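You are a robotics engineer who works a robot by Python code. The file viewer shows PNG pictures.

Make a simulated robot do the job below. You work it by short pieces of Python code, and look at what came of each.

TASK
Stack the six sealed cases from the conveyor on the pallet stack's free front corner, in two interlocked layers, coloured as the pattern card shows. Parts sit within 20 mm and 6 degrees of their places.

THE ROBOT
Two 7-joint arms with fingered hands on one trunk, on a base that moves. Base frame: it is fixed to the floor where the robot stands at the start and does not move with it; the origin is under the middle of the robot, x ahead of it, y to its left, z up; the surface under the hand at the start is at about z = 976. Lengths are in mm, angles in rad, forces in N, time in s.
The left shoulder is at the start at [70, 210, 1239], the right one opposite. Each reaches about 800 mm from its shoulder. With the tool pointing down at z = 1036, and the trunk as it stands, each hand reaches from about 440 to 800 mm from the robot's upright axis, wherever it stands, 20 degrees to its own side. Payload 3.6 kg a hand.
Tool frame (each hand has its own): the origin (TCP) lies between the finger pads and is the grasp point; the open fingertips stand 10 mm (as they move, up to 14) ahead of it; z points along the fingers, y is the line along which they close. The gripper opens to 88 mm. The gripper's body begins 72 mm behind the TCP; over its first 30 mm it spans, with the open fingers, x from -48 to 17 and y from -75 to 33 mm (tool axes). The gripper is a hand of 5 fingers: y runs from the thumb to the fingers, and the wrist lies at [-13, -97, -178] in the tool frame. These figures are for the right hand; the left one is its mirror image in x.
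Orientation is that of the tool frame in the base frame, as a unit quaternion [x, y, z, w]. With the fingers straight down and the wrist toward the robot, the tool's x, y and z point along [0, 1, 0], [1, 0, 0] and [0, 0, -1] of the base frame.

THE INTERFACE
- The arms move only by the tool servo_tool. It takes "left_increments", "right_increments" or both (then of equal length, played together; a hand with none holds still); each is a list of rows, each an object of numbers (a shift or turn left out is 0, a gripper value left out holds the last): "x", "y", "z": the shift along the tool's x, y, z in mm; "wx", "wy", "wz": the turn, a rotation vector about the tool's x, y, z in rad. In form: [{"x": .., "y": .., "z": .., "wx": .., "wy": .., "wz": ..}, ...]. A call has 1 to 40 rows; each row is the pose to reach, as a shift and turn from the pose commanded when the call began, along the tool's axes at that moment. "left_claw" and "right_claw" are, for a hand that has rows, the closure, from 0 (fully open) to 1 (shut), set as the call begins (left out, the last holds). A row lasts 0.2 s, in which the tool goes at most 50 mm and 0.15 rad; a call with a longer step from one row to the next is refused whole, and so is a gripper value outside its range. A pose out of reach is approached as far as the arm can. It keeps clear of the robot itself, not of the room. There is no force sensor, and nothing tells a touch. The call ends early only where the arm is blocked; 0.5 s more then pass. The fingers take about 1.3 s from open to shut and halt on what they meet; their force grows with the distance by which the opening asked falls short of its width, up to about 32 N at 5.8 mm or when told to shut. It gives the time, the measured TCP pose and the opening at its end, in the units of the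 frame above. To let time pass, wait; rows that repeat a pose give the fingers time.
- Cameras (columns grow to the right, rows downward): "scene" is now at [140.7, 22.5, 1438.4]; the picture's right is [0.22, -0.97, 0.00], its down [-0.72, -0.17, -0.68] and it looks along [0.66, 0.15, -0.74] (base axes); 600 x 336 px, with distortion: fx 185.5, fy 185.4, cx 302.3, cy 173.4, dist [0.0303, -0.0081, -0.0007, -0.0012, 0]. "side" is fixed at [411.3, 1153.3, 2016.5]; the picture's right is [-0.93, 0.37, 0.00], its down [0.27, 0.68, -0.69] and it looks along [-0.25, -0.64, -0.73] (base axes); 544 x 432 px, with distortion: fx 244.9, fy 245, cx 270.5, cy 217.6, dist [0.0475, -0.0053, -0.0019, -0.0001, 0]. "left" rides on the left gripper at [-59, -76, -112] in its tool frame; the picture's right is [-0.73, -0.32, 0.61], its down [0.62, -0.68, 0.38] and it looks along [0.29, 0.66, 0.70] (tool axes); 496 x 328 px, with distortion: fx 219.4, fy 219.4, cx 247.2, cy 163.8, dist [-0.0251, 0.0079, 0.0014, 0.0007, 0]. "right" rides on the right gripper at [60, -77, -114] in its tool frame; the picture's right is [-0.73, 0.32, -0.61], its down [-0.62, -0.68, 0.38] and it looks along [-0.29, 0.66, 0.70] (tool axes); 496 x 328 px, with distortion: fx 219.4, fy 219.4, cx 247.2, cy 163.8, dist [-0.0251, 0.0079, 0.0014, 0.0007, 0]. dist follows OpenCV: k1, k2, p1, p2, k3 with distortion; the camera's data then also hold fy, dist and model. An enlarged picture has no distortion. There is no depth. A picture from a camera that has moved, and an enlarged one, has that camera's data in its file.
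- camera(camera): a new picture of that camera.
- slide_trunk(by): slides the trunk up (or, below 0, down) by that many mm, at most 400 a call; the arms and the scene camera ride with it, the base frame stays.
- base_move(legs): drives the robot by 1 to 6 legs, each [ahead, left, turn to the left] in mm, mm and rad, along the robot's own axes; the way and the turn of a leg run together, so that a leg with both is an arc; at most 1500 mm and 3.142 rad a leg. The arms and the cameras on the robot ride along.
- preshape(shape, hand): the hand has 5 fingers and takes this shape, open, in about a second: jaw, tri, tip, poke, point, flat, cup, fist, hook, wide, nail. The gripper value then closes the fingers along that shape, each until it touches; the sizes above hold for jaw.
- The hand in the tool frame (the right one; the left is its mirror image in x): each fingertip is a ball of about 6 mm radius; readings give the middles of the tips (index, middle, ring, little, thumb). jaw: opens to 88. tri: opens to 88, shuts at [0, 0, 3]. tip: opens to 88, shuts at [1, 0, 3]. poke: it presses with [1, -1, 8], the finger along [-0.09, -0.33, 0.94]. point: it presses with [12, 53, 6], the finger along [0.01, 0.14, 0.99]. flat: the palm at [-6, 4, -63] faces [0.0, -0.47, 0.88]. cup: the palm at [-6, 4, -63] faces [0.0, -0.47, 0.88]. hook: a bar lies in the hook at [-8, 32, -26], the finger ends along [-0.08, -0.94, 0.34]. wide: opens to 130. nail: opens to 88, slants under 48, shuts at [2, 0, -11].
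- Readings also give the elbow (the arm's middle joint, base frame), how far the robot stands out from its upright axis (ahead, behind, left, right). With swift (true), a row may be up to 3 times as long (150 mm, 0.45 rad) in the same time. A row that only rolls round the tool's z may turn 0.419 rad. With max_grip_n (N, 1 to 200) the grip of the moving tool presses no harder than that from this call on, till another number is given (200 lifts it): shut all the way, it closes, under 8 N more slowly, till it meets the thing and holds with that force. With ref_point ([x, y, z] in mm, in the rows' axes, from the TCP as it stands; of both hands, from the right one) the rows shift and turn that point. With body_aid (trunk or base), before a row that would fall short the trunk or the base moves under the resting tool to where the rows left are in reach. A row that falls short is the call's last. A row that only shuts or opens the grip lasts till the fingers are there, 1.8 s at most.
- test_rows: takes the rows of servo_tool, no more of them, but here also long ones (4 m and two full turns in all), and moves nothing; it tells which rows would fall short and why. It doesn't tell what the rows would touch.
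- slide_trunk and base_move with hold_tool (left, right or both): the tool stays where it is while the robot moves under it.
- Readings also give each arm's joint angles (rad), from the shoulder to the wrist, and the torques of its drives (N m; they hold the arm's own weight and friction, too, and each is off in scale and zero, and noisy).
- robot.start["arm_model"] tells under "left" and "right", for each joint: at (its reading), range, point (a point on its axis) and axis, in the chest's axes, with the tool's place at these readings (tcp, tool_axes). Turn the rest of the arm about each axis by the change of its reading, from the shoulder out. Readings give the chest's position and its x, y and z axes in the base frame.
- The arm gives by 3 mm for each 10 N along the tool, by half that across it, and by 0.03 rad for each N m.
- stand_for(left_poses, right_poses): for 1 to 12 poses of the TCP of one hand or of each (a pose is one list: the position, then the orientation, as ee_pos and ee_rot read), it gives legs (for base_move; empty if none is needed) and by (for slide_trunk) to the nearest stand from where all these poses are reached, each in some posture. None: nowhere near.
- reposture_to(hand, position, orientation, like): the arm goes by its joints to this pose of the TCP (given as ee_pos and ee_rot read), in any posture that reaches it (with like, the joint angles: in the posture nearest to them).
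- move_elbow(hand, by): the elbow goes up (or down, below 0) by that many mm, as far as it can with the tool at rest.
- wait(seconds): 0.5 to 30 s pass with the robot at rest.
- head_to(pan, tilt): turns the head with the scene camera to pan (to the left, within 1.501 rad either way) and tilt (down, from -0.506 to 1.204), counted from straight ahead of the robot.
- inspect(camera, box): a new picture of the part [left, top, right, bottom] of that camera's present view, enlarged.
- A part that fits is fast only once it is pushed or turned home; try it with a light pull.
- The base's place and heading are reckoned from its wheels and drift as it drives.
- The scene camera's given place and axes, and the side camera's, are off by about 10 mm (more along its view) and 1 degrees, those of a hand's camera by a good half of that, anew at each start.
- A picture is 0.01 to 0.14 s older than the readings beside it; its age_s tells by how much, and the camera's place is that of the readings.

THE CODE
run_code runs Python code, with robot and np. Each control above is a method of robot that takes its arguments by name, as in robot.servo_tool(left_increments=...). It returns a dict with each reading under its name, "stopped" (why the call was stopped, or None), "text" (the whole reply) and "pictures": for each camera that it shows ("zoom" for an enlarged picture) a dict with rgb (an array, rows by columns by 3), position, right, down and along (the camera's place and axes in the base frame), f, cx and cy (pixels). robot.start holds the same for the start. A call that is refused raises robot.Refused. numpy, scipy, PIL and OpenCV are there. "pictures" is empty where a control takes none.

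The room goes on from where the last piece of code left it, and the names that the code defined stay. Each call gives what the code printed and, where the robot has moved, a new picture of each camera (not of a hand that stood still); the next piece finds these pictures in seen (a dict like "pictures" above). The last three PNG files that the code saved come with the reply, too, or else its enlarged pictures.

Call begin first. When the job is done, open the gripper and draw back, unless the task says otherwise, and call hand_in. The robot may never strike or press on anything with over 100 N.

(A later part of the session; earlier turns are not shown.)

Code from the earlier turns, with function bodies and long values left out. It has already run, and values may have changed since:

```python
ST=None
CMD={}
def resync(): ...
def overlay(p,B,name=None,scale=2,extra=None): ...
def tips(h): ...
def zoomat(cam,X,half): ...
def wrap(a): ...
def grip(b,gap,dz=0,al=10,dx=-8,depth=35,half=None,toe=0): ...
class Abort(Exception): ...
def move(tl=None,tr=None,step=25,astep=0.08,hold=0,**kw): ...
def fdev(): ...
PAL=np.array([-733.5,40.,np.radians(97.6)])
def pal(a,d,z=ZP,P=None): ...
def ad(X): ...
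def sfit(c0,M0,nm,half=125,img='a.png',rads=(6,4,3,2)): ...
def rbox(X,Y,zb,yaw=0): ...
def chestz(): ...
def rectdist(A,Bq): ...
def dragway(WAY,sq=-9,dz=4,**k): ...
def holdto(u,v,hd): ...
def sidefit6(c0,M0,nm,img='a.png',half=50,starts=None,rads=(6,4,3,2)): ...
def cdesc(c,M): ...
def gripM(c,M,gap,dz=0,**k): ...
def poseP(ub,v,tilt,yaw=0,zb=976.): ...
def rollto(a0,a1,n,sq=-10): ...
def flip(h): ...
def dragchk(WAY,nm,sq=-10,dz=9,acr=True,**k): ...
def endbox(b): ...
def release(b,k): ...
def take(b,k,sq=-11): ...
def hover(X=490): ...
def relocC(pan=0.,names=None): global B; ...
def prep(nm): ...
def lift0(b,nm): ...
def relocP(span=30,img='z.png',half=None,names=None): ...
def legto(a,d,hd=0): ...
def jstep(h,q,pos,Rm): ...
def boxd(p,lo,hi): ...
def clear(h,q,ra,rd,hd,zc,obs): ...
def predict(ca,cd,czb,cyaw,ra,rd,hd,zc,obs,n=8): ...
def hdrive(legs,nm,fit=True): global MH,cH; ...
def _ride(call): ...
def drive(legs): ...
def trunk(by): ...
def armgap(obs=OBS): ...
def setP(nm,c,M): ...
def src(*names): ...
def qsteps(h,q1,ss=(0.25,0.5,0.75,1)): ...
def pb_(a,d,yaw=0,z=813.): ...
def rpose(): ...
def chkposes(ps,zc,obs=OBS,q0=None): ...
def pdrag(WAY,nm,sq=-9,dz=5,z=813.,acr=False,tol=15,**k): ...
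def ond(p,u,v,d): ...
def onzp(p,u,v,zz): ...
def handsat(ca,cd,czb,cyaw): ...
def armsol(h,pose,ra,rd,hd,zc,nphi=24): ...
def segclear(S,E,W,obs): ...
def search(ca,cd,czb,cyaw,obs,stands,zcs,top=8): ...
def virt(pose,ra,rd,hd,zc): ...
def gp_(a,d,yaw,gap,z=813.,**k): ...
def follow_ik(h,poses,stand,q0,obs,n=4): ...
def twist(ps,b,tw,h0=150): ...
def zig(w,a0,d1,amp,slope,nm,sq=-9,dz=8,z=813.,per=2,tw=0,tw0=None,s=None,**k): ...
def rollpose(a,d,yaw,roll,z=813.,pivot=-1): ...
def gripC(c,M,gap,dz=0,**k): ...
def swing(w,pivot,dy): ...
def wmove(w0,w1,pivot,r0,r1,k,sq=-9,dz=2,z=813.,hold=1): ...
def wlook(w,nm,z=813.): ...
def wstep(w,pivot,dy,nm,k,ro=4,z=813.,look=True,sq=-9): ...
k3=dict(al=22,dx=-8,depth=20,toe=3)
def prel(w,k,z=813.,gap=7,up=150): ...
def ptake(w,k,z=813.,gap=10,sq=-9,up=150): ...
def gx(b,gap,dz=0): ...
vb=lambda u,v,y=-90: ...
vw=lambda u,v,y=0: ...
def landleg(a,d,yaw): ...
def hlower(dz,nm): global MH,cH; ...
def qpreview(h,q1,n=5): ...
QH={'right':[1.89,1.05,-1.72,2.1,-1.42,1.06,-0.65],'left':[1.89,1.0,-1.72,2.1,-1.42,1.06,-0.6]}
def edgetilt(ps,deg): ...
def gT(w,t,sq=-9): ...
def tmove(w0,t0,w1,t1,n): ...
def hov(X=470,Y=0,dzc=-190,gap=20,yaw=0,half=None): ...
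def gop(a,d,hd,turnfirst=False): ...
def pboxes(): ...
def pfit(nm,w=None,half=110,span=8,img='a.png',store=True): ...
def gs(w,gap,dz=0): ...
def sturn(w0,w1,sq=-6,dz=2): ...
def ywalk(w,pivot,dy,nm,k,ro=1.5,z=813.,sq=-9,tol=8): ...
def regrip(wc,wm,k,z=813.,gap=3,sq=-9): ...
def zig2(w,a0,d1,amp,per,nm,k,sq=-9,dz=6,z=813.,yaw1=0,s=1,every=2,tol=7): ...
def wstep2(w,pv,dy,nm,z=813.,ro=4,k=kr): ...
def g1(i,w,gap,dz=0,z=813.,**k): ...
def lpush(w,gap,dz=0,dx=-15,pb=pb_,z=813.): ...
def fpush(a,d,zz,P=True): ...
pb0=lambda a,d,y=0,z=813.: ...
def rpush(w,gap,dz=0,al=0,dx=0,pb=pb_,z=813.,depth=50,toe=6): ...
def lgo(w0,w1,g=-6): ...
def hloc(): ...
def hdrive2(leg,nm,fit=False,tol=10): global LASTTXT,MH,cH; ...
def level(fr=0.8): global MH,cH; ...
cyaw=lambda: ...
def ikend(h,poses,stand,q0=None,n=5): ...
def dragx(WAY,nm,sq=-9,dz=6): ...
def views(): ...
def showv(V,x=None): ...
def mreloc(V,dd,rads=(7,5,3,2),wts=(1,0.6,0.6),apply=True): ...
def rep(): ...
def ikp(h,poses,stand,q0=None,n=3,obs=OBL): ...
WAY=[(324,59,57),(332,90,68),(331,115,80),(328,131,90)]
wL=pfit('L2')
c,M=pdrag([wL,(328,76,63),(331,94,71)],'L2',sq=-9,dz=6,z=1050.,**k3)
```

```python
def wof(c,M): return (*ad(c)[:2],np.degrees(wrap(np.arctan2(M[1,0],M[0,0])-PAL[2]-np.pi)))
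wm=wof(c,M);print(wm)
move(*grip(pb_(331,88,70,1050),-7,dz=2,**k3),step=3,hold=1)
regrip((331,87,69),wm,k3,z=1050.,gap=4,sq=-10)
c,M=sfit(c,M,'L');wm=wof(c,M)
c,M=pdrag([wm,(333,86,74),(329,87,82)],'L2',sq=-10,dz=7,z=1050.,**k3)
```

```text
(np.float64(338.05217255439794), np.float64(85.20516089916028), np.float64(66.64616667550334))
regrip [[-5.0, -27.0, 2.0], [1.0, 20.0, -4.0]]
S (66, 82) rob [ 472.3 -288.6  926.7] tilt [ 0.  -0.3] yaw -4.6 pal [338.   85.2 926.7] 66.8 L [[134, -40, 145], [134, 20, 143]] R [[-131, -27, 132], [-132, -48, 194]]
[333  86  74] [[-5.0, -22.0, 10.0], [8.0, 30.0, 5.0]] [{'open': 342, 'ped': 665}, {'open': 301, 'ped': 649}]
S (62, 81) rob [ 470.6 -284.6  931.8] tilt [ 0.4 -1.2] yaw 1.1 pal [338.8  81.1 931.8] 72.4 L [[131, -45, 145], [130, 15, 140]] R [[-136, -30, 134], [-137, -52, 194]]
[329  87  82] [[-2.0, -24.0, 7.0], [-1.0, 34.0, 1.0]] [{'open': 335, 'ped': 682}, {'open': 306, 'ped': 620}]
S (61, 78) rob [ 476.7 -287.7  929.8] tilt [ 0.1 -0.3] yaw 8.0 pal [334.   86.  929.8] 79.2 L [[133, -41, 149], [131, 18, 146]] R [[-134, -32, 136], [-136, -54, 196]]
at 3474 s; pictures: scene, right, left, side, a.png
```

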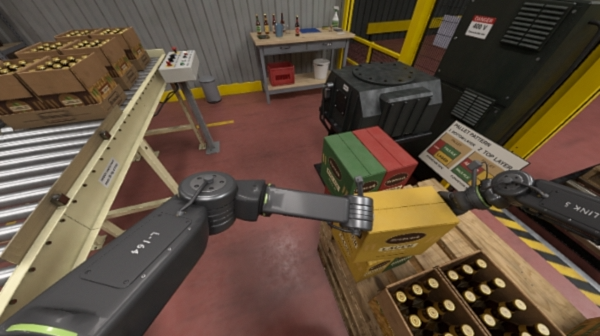

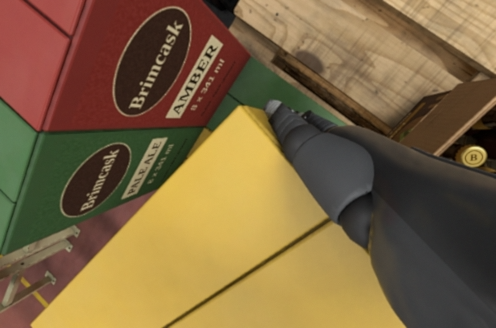

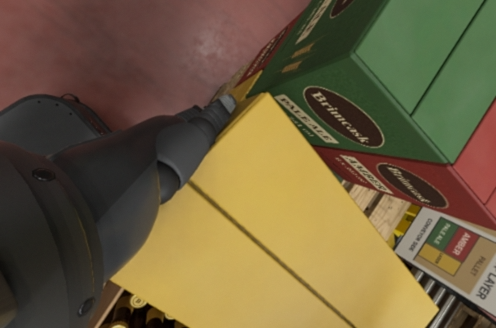

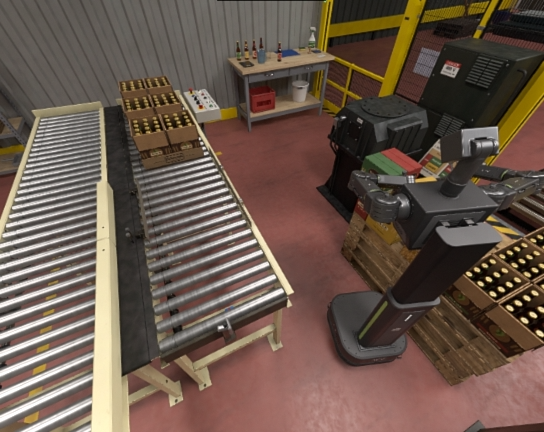

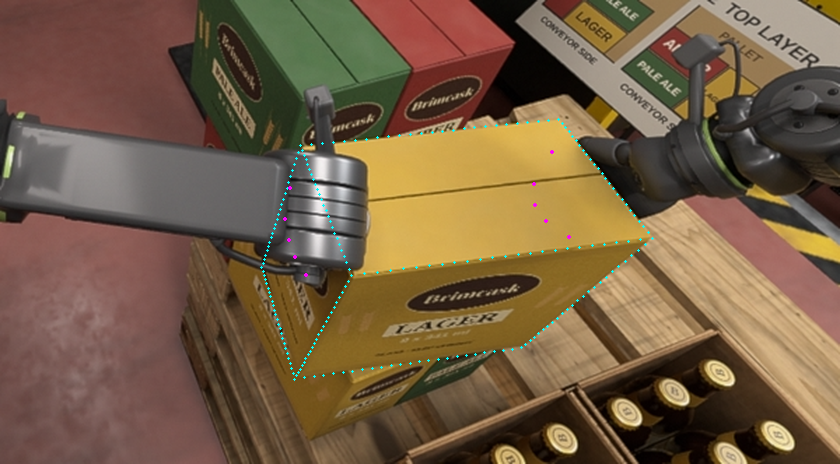

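```python
c,M=pdrag([(329,87,82),(325,88,88),(323,90,93.5)],'L2',sq=-10,dz=7,z=1050.,**k3)
print(ST['left_joint angles'],ST['right_joint angles'])
```

```text
[325  88  88] [[3.0, -24.0, 8.0], [0.0, 30.0, -2.0]] [{'open': 327, 'ped': 691}, {'open': 311, 'ped': 596}]
S (68, 81) rob [ 479.3 -289.3  928.3] tilt [-0.   0.3] yaw 12.9 pal [331.7  88.  928.3] 84.2 L [[134, -40, 151], [132, 20, 148]] R [[-131, -34, 138], [-133, -54, 195]]
[323.  90.  94.] [[2.0, -22.0, 3.0], [-5.0, 29.0, -0.0]] [{'open': 324, 'ped': 700}, {'open': 314, 'ped': 578}]
S (64, 80) rob [ 481.8 -291.9  928.6] tilt [ 0.6 -0.5] yaw 19.1 pal [330.5  91.6 928.6] 90.4 L [[135, -43, 151], [133, 17, 147]] R [[-130, -35, 139], [-131, -53, 197]]
[1.199, -0.082, -1.682, 1.553, -2.505, 1.269, 0.497] [1.365, 1.155, -1.758, 1.223, -0.894, 1.065, -2.231]
at 3477 s; pictures: scene, right, left, side, a.png
```

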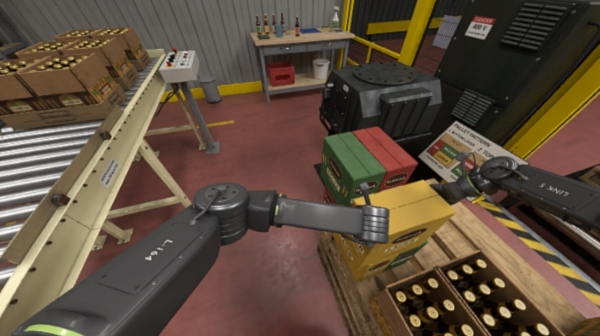

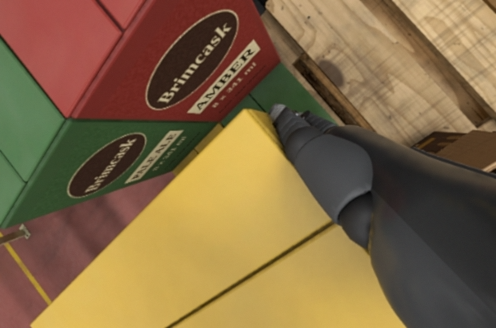

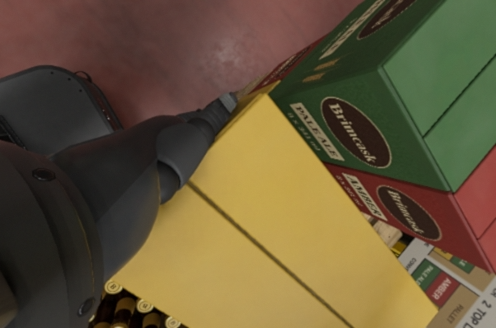

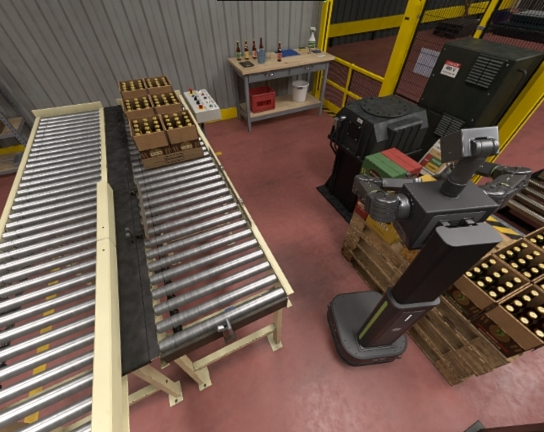

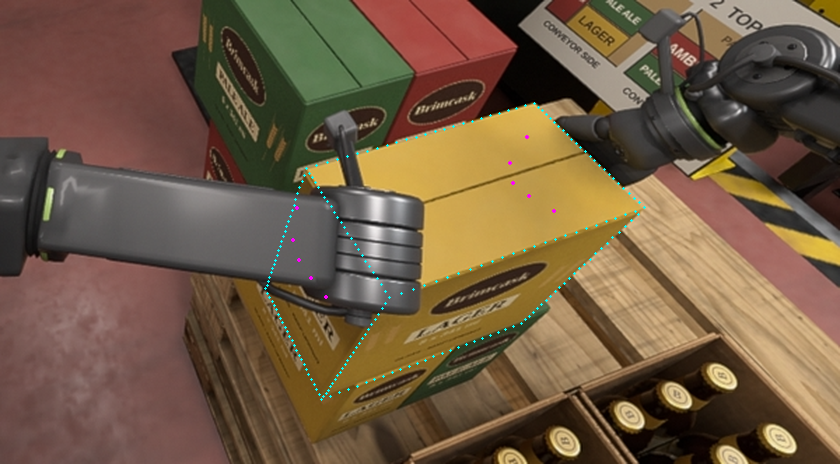

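```python
c,M=pdrag([(323,90,93.5),(325,115,92),(326,134,91.5)],'L2',sq=-9,dz=6,z=1050.,**k3)
print(ST['left_joint angles'],ST['right_joint angles']);wL=pfit('L2',wof(c,M),img='b.png')
```

```text
[325 115  92] [[4.0, -31.0, 7.0], [-9.0, 14.0, -3.0]] [{'open': 319, 'ped': 688}, {'open': 313, 'ped': 581}]
S (67, 80) rob [ 490.8 -312.7  927.1] tilt [ 0.3 -0.3] yaw 19.2 pal [328.7 114.3 927.1] 90.4 L [[136, -41, 151], [134, 18, 148]] R [[-129, -35, 141], [-132, -50, 197]]
[326. 134.  92.] [[5.0, -31.0, 5.0], [-2.0, 15.0, -6.0]] [{'open': 315, 'ped': 678}, {'open': 312, 'ped': 585}]
S (56, 69) rob [ 495.5 -332.   926.4] tilt [ 0.2 -0. ] yaw 18.4 pal [330.  133.7 926.4] 89.7 L [[137, -41, 152], [135, 19, 150]] R [[-128, -31, 141], [-131, -48, 198]]
[1.197, -0.213, -1.669, 1.34, -2.457, 1.203, 0.405] [1.323, 1.11, -1.712, 1.007, -0.827, 1.162, -2.375]
U L2 (44, 55) [330.1 132.5  89.6]
at 3481 s; pictures: scene, right, left, side, a.png, b.png
```

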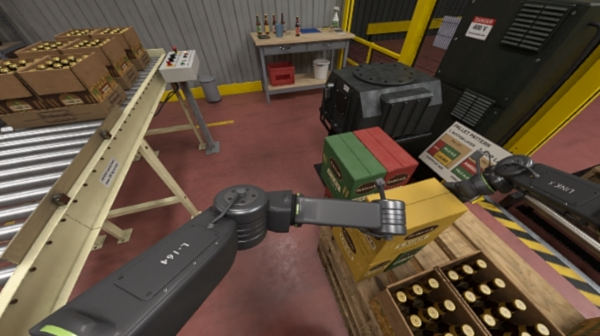

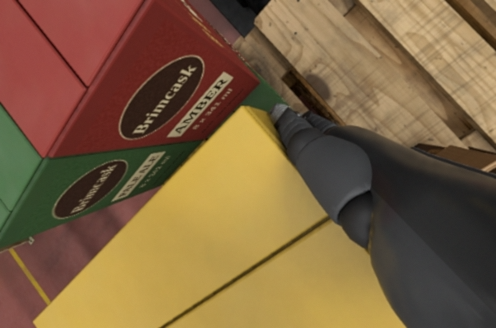

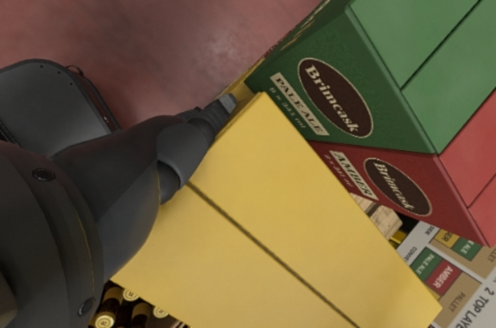

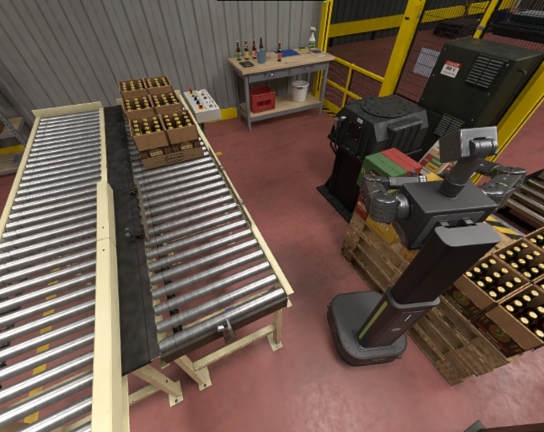

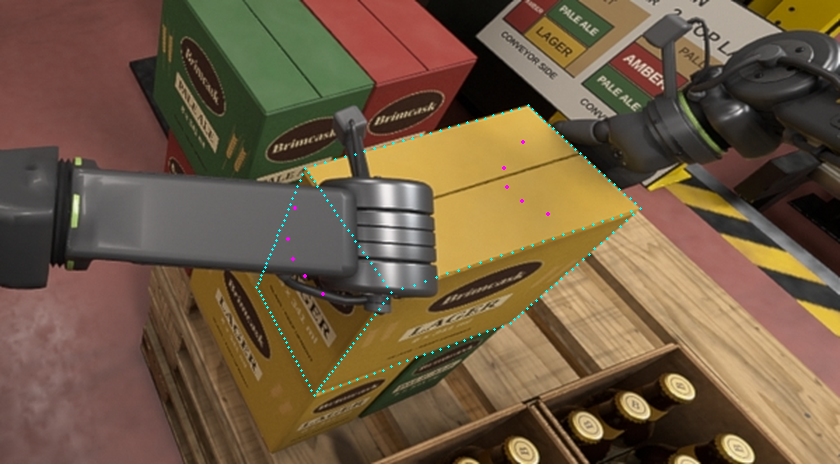

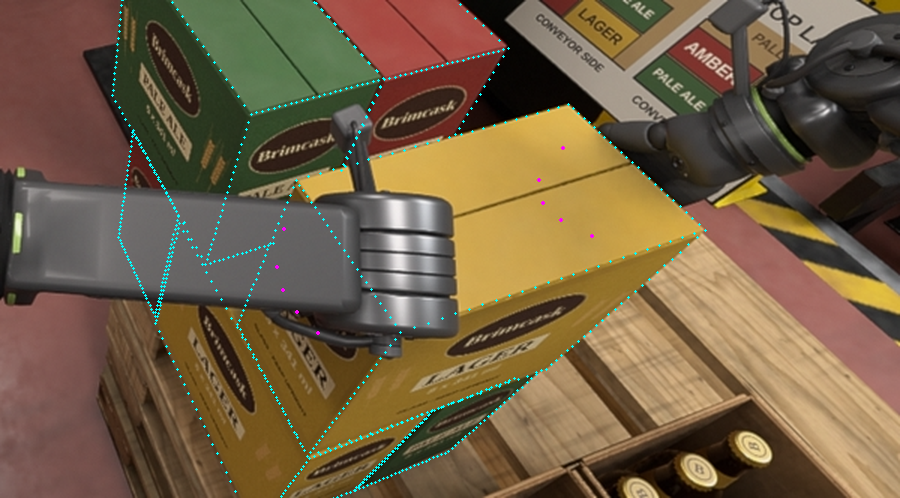

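```python
b=pb_(327,133,91,1050)
move(*grip(b,-3,dz=1,**k3),step=3,astep=0.03);move(*grip(b,12,**k3),step=4,hold=1);resync()
trunk(1400-chestz());resync()
print(np.array([ad(t) for t in tips('right')]).round(0).tolist(),np.array([ad(t) for t in tips('left')]).round(0).tolist())
pl,Ml=CMD['left'];pr,Mr=CMD['right'];move((pl+[0,0,55],Ml),(pr+[0,0,55],Mr),step=15,hold=1);resync()
print(tips('left')[:,2].min(),tips('right')[:,2].min(),ST['left_joint angles'],ST['right_joint angles'])
qpreview('left',QH['left']);qpreview('right',QH['right'])
```

```text
[[285.0, 273.0, 1040.0], [301.0, 274.0, 1025.0], [320.0, 275.0, 1025.0], [346.0, 276.0, 1037.0], [278.0, 278.0, 1085.0]] [[290.0, -11.0, 1040.0], [304.0, -9.0, 1023.0], [324.0, -6.0, 1024.0], [348.0, -10.0, 1036.0], [282.0, -14.0, 1084.0]]
1078.269182603689 1080.0383000869035 [1.295, -0.14, -1.616, 1.515, -2.402, 1.265, 0.443] [1.452, 1.131, -1.731, 0.991, -0.836, 1.293, -2.332]
left [([298.0, -4.0, 1084.0], 445), ([217.0, -91.0, 1107.0], 506), ([169.0, -177.0, 1146.0], 591), ([155.0, -255.0, 1193.0], 677), ([170.0, -314.0, 1239.0], 733)]
right [([295.0, 273.0, 1085.0], 441), ([262.0, 201.0, 1119.0], 490), ([245.0, 130.0, 1160.0], 530), ([246.0, 58.0, 1203.0], 538), ([267.0, -15.0, 1240.0], 541)]
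at 3488 s; pictures: scene, right, left, side
```

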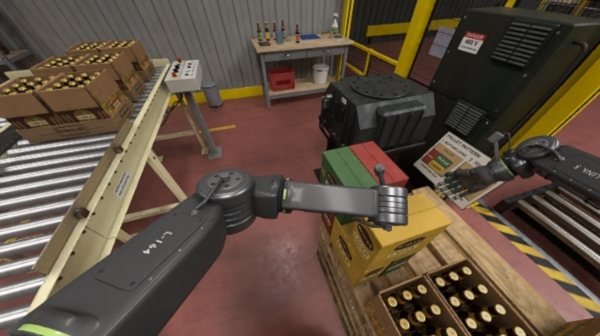

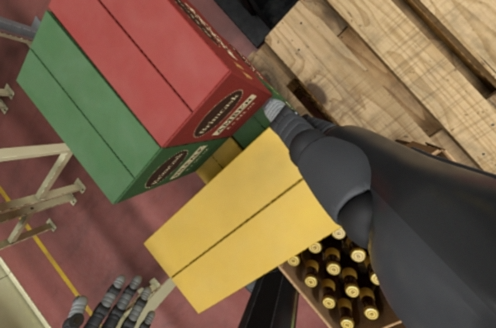

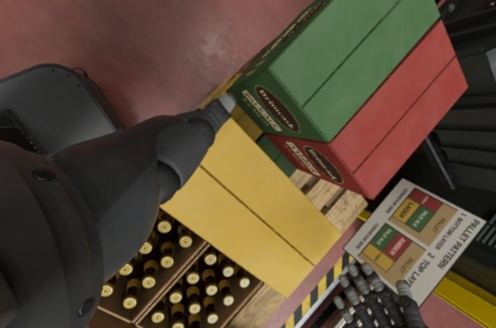

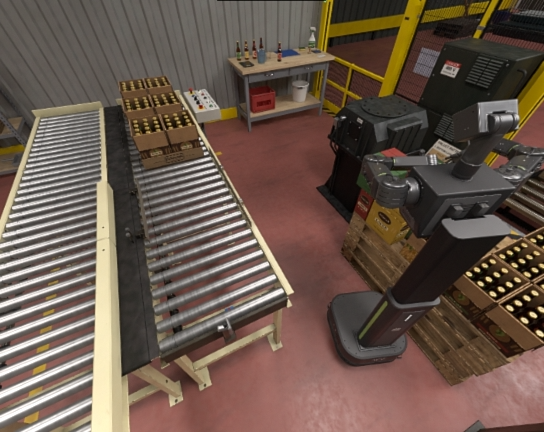

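```python
move(*grip(rbox(470,0,976),40,dz=160,al=22),step=18,astep=0.05,hold=1);resync()
print(ST['left_joint angles'],ST['right_joint angles'])
ra,rd,hd=rpose();gop(ra,-440,hd);gop(150,-440,0,turnfirst=True)
relocP(span=40,half=120);print(rpose())
for n in ['A2','P1','L2']: pfit(n)
```

```text
[1.702, 1.103, -1.489, 2.168, -1.524, 1.134, -0.562] [1.874, 1.096, -1.681, 2.161, -1.471, 1.068, -0.569]
base [-413.9  768.2] -101.76
base [-335.8  226.8] -171.83
reloc (135, 176) [-10.5  -1.4   3.1]
(np.float64(143.55310425373813), np.float64(-439.73500522508544), np.float64(-0.5738156736765554))
U A2 (39, 42) [ 67.2 199.1  -0.6]
U P1 (47, 56) [65.9 68.5  0.3]
U L2 (69, 77) [331.7 133.2  89.6]
at 3505 s; pictures: scene, right, left, side, z.png, a.png
```

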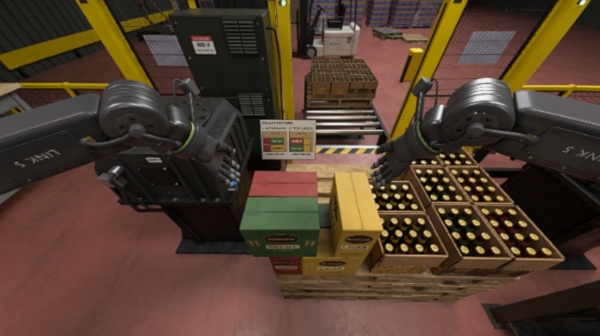

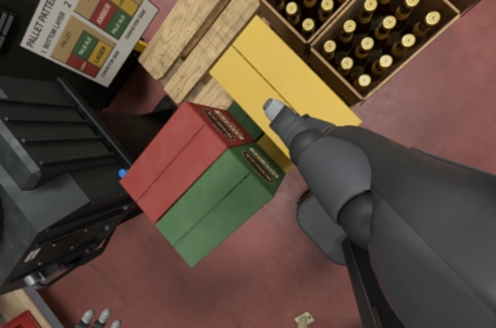

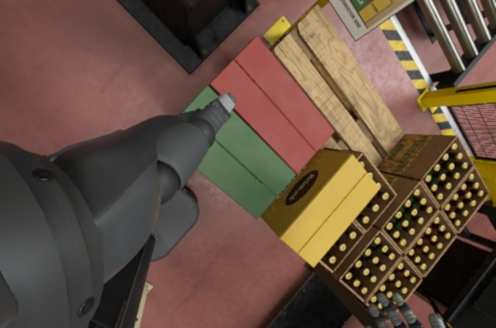

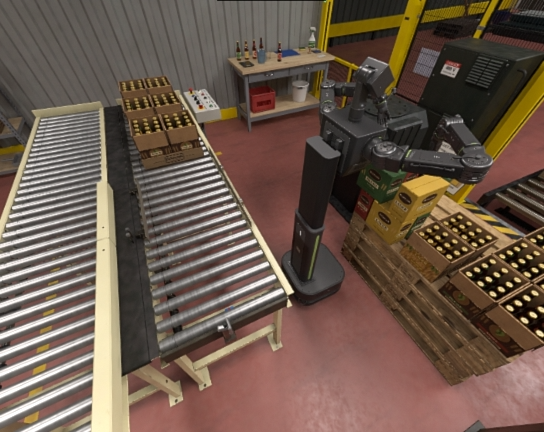

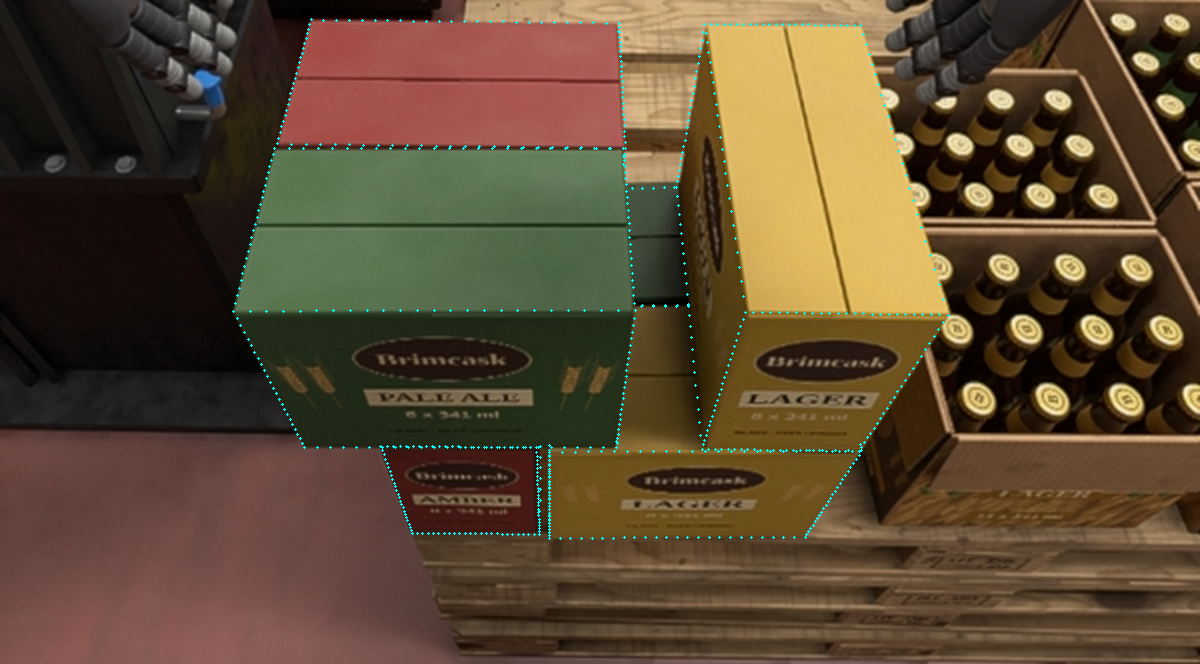

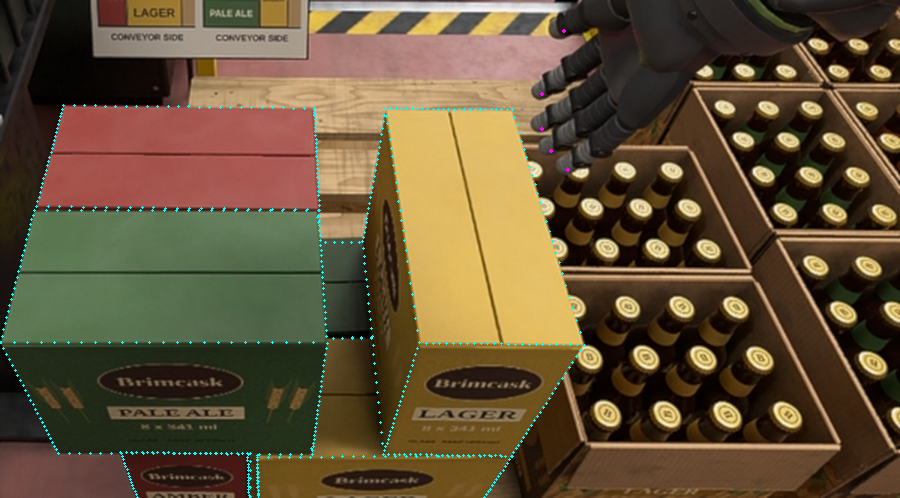

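```python
kp=dict(al=22,dx=-16,depth=45,toe=4)
gop(100,-410,0);trunk(1285-chestz());resync();relocP(half=120);print(rpose());wP=pfit('P1');wP=(wP[0],wP[1],0.)
move(*g1(0,wP,14,dz=150,z=1050.,**kp),step=20,hold=1);resync();move(*g1(0,wP,14,z=1050.,**kp),step=14,hold=2);print(fdev());resync()
print(np.array([ad(t) for t in tips('left')]).round(0).tolist(),tips('right')[:,2].min())
def pushto(nm,w,a1,k,step=4):
    move(*g1(0,(a1,w[1],0.),-2,z=1050.,**k),step=step,hold=2);f=fdev()[0];wm=pfit(nm,(a1,w[1],0.));print('cmd',a1,f,np.array([ad(t) for t in tips('left')]).round(0)[:,0]);return wm
wm=pushto('P1',wP,wP[0]+18,kp)
```

```text
base [-356.1  177.6] -170.8
reloc (105, 127) [ 0.8 -0.   0.1]
(np.float64(97.97530717276902), np.float64(-412.98349730876555), np.float64(0.39049071019748427))
U P1 (46, 57) [66.  68.4  0.3]
[[-1.0, -2.0, -0.0], [0.0, -1.0, -5.0]]
[[-79.0, 100.0, 931.0], [-77.0, 86.0, 914.0], [-75.0, 66.0, 915.0], [-80.0, 42.0, 927.0], [-82.0, 109.0, 974.0]] 1131.172230539446
U P1 (41, 54) [76.5 68.3 -0.4]
cmd 84.01525168083474 [-4.0, -28.0, -2.0] [-57. -56. -60. -58. -59.]
at 3517 s; pictures: scene, right, left, side, z.png, a.png
```

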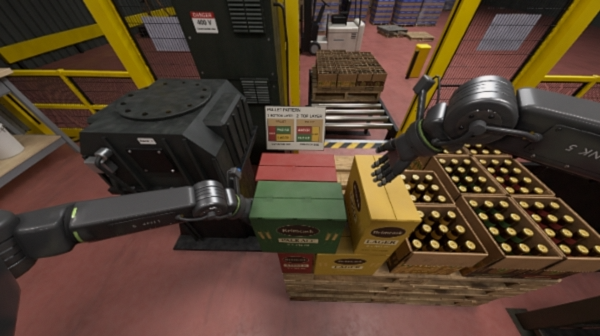

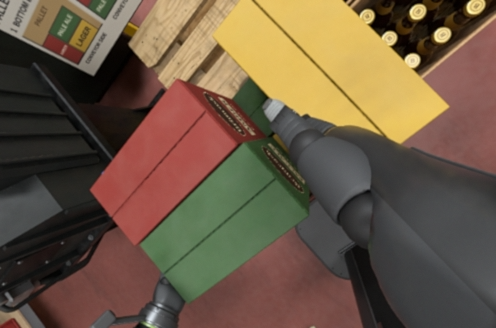

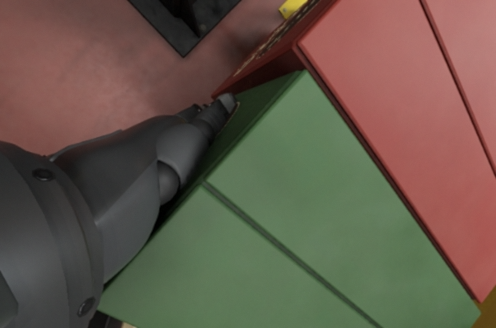

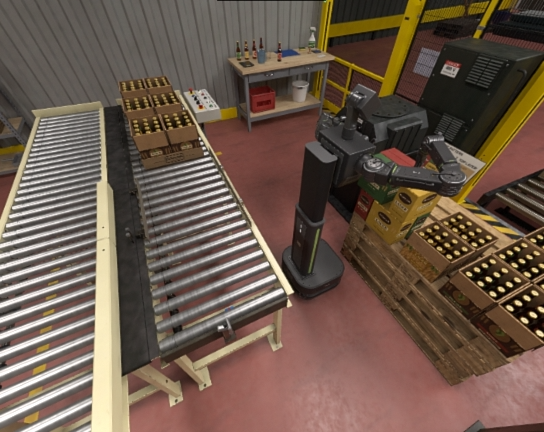

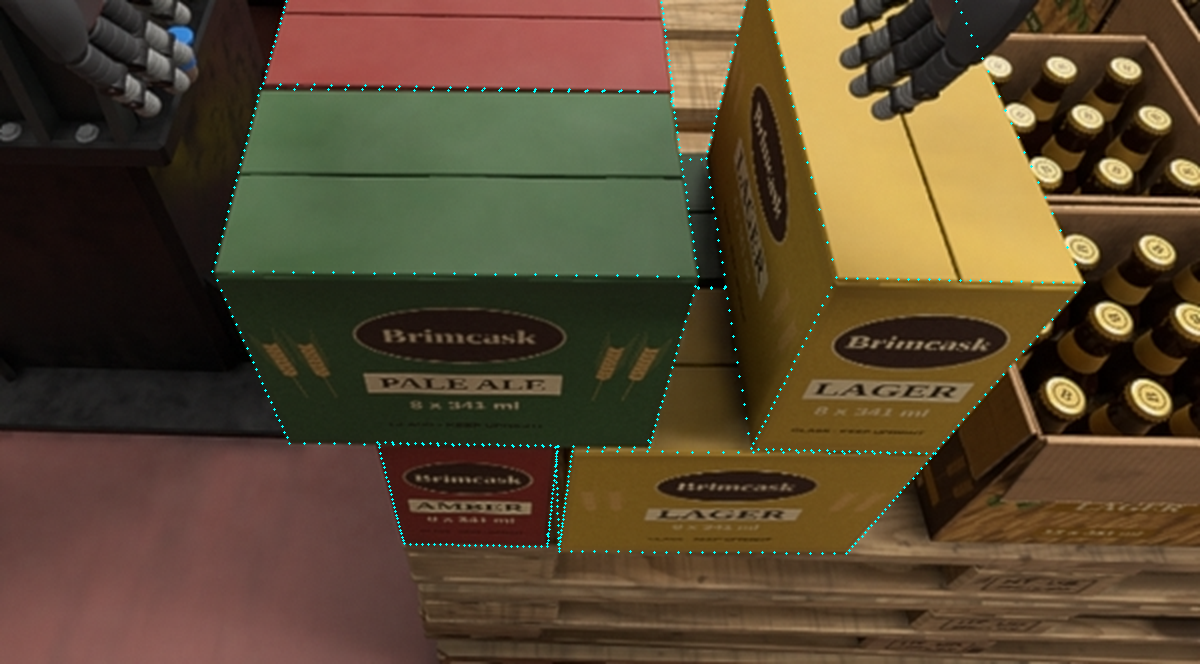

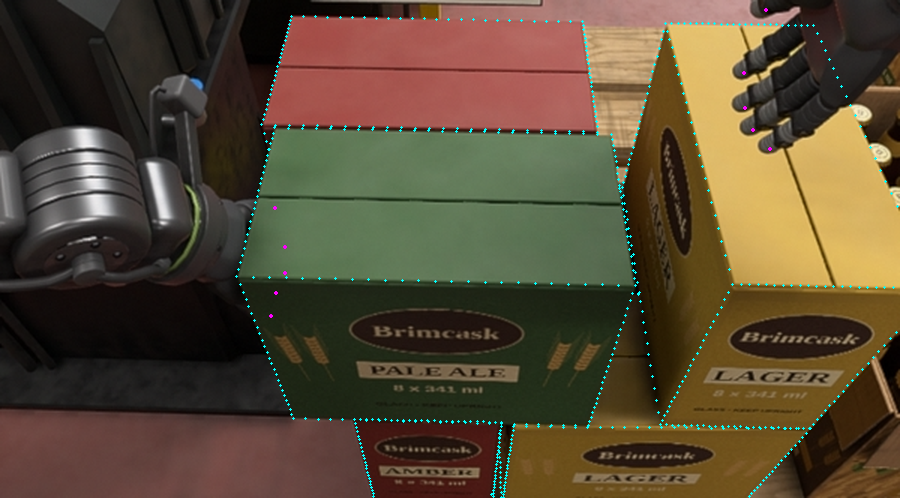

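```python
for a1 in (103,122):
    wm=pushto('P1',(0,66.5),a1,kp)
    if abs(wm[2])>2 or abs(wm[1]-68)>4: raise Abort('drifting')
```

```text
U P1 (51, 69) [95.1 65.9 -0.9]
cmd 103 [-5.0, -27.0, 1.0] [-36. -36. -38. -38. -38.]
U P1 (57, 75) [113.4  64.2  -1.3]
cmd 122 [-3.0, -28.0, 1.0] [-18. -18. -17. -18. -19.]
at 3521 s; pictures: scene, left, side, a.png
```

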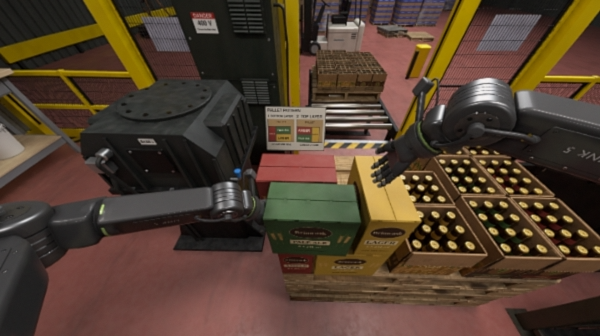

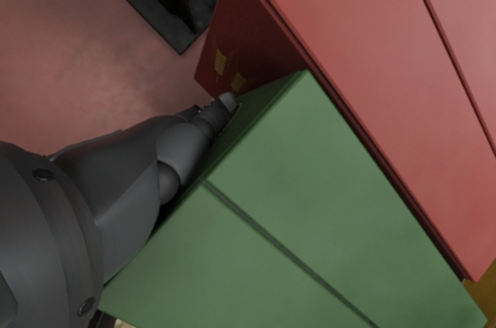

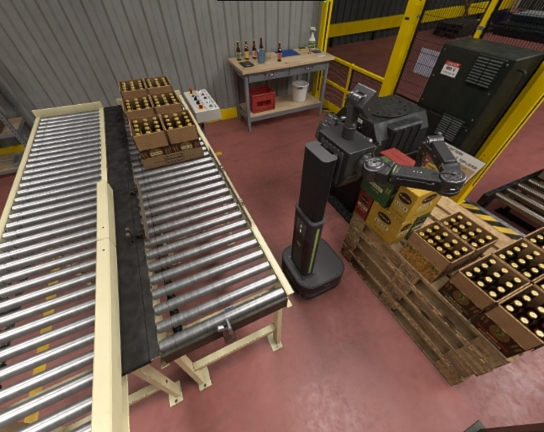

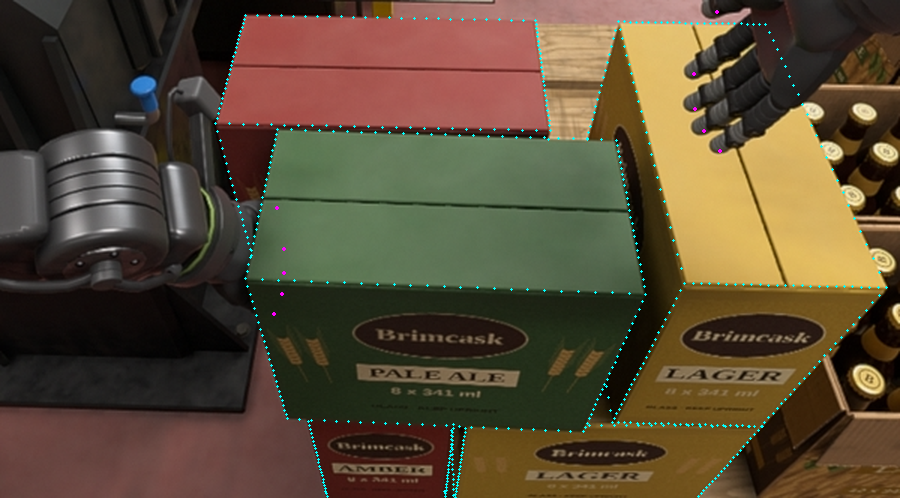

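```python
move(*g1(0,(112,66,0.),5,z=1050.,**kp),step=4,hold=1);resync()
move(*g1(0,(112,56,2.5),5,z=1050.,**kp),step=4,hold=1);resync()
for a1 in (131,140):
    move(*g1(0,(a1,57,2.5),-2,z=1050.,**kp),step=3,hold=2);print(fdev()[0]);wm=pfit('P1',(a1-8,65,-0.5))
```

```text
[3.0, -26.0, 2.0]
U P1 (58, 74) [122.8  64.5  -1.2]
[-0.0, -27.0, 8.0]
U P1 (63, 70) [132.   65.   -0.9]
at 3529 s; pictures: scene, left, side, a.png
```

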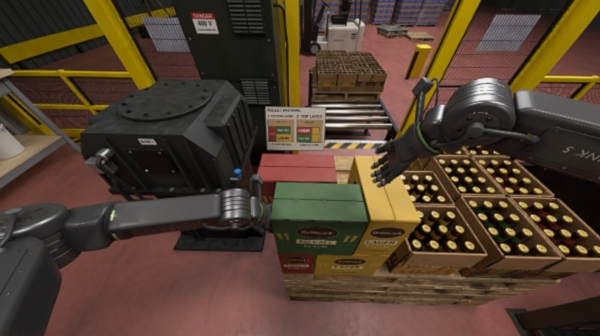

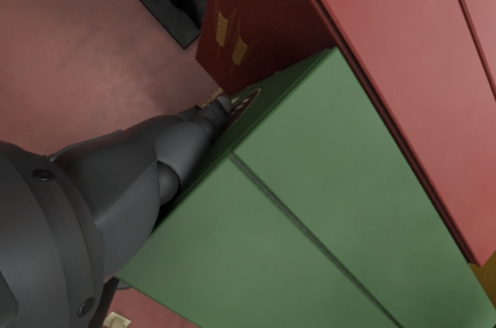

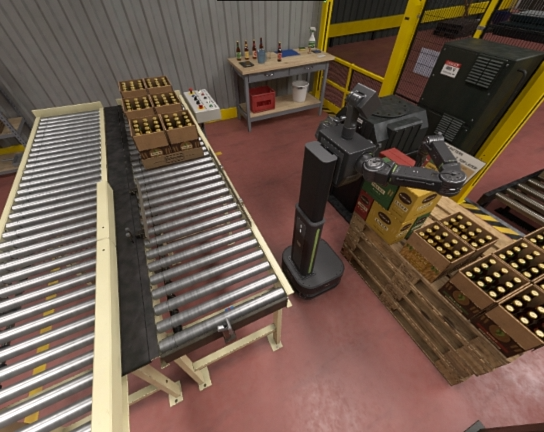

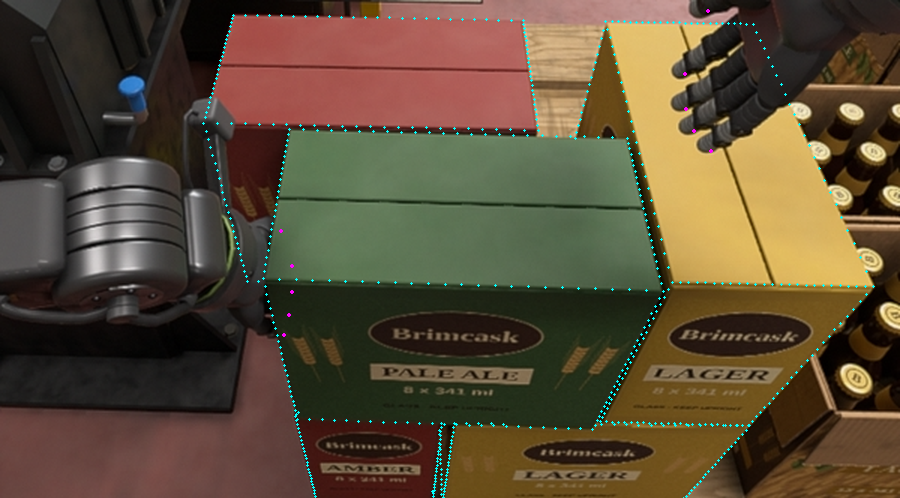

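```python
move(*g1(0,(132,57,2.5),14,z=1050.,**kp),step=5,hold=1);resync();move(*g1(0,(125,57,1),14,dz=185,z=1050.,**kp),step=20,hold=1);resync()
gop(98,-348,0);resync()
kq_=dict(al=22,dx=-22,depth=45,toe=4)
relocP(half=120);print(rpose());wA=pfit('A2')
move(*g1(0,(wA[0],wA[1],0.),14,dz=185,z=1050.,**kq_),step=20,hold=1);resync();move(*g1(0,(wA[0],wA[1],0.),14,z=1050.,**kq_),step=14,hold=2);print(fdev(),armgap());resync()
print(np.array([ad(t) for t in tips('left')]).round(0).tolist())
for a1 in (88,106):
    move(*g1(0,(a1,wA[1],0.5),-2,z=1050.,**kq_),step=4,hold=2);print(fdev()[0]);wm=pfit('A2',(a1-8,wA[1],-0.5))
    if abs(wm[2])>2 or abs(wm[1]-198)>5: raise Abort('drifting')
```

```text
base [-423.7  166.5] -171.37
reloc (104, 134) [ 0.2 -0.5  0.2]
(np.float64(96.86459464210294), np.float64(-344.66117139490916), np.float64(-0.28735163138301995))
U A2 (36, 41) [ 66.8 199.1  -0.6]
[[1.0, 1.0, 5.0], [-0.0, 0.0, -0.0]] [{'open': 645, 'ped': 147}, {'open': 478, 'ped': 620}]
[[-74.0, 223.0, 928.0], [-75.0, 209.0, 912.0], [-69.0, 190.0, 914.0], [-76.0, 165.0, 924.0], [-78.0, 233.0, 971.0]]
[-5.0, -25.0, -1.0]
U A2 (42, 51) [ 78.3 198.6  -1. ]
[-5.0, -33.0, 4.0]
U A2 (34, 42) [ 97.1 198.5  -1.1]
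at 3547 s; pictures: scene, right, left, side, z.png, a.png
```

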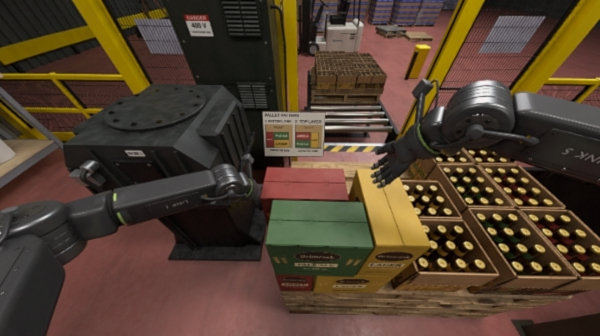

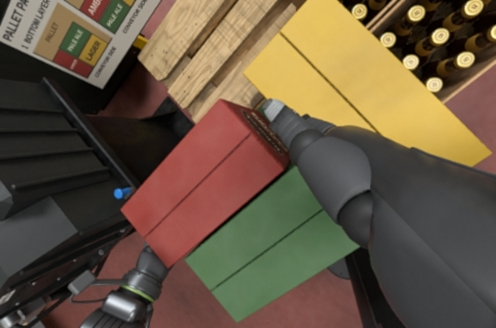

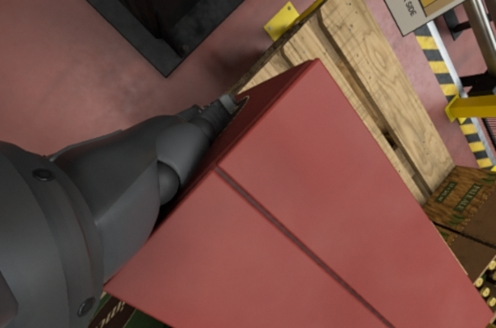

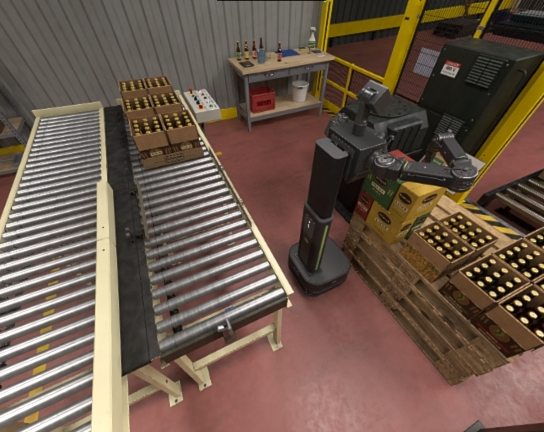

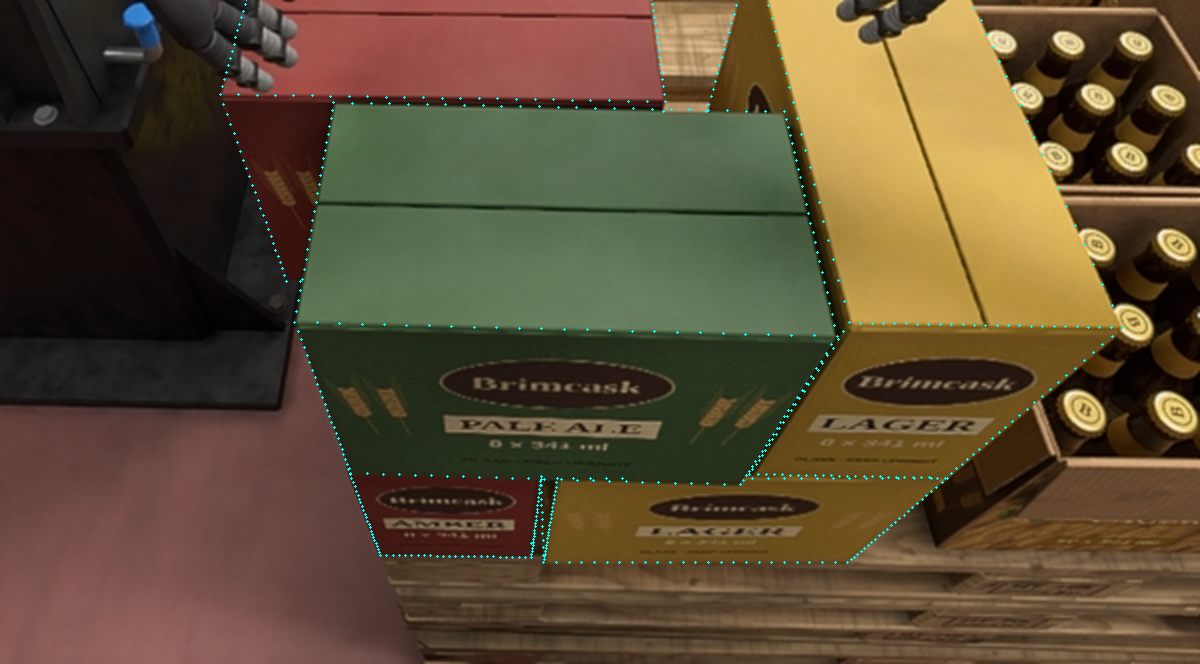

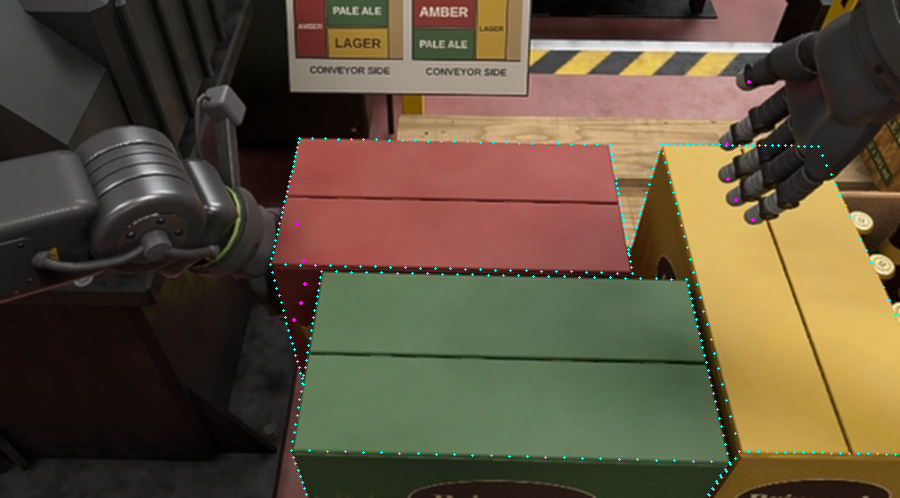

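```python
for a1 in (122,134,141):
    move(*g1(0,(a1,wA[1]-1,1.5),-2,z=1050.,**kq_),step=3,hold=2);f=fdev()[0];print(f);wm=pfit('A2',(a1-9,198.5,-1))
    if abs(wm[2])>2.2 or abs(wm[1]-198)>5 or abs(f[1])>42: raise Abort('drifting')
    if wm[0]>130: break
```

```text
[-9.0, -38.0, 1.0]
U A2 (27, 39) [110.6 197.1  -0.6]
[-3.0, -37.0, 3.0]
U A2 (29, 38) [123.1 196.4  -0.9]
[-10.0, -30.0, 2.0]
U A2 (29, 39) [131.8 196.1  -0.9]
at 3553 s; pictures: scene, left, side, a.png
```

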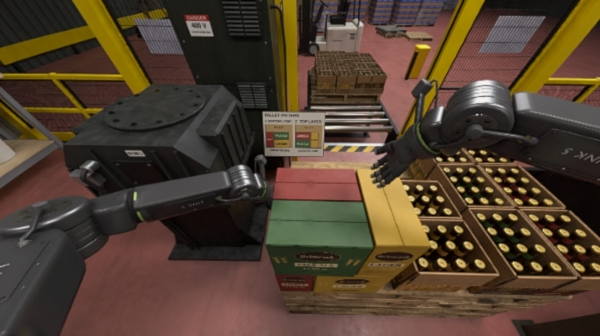

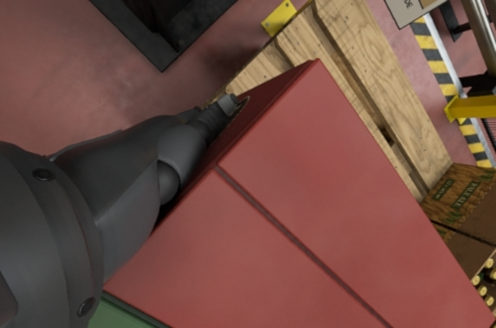

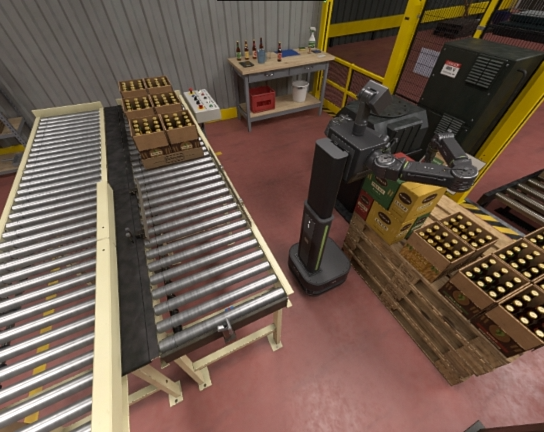

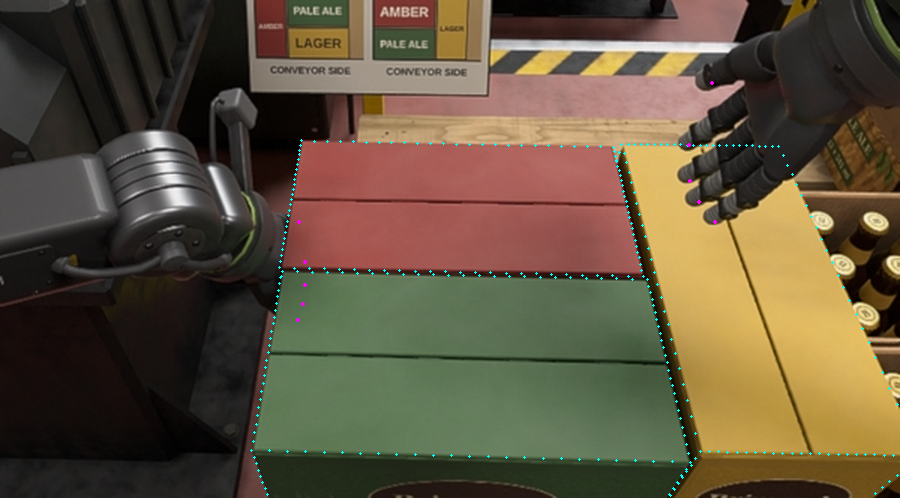

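```python
move(*g1(0,(132,198,1.),18,z=1050.,**kq_),step=5,hold=1);resync();move(*g1(0,(125,190,0),18,dz=185,z=1050.,**kq_),step=20,hold=1);resync()
trunk(1400-chestz());resync();hover(470);resync()
gop(200,-540,0);relocP(half=110);print(rpose())
for n in ['A1','L1','P2','P1','A2','L2']:
    try: pfit(n,store=False)
    except Exception as e: print(n,'ERR',e)
z=zoomat('scene',pal(200,0,700),75);Bo=pboxes()
edge=np.array([pal(a,0) for a in range(0,600,20)]+[pal(0,d) for d in range(0,500,20)])
overlay(z,{}, 'b.png',1.8,edge)
```

```text
base [-247.6  301.8] -170.8
reloc (126, 134) [ 0.2 -0.4  0.4]
(np.float64(202.8708901455257), np.float64(-539.8095812133103), np.float64(0.032172840022033376))
U A1 (25, 28) [ 63.5 134.4 -90.2]
U L1 (24, 27) [266.   67.4   1.3]
U P2 (0, 0) [265.6 196.6   0.9]
U P1 (51, 51) [132.   65.1  -0.7]
U A2 (39, 40) [132.  196.9  -0.6]
U L2 (68, 70) [331.6 132.9  89.9]
at 3565 s; pictures: scene, right, left, side, z.png, a.png, b.png
```

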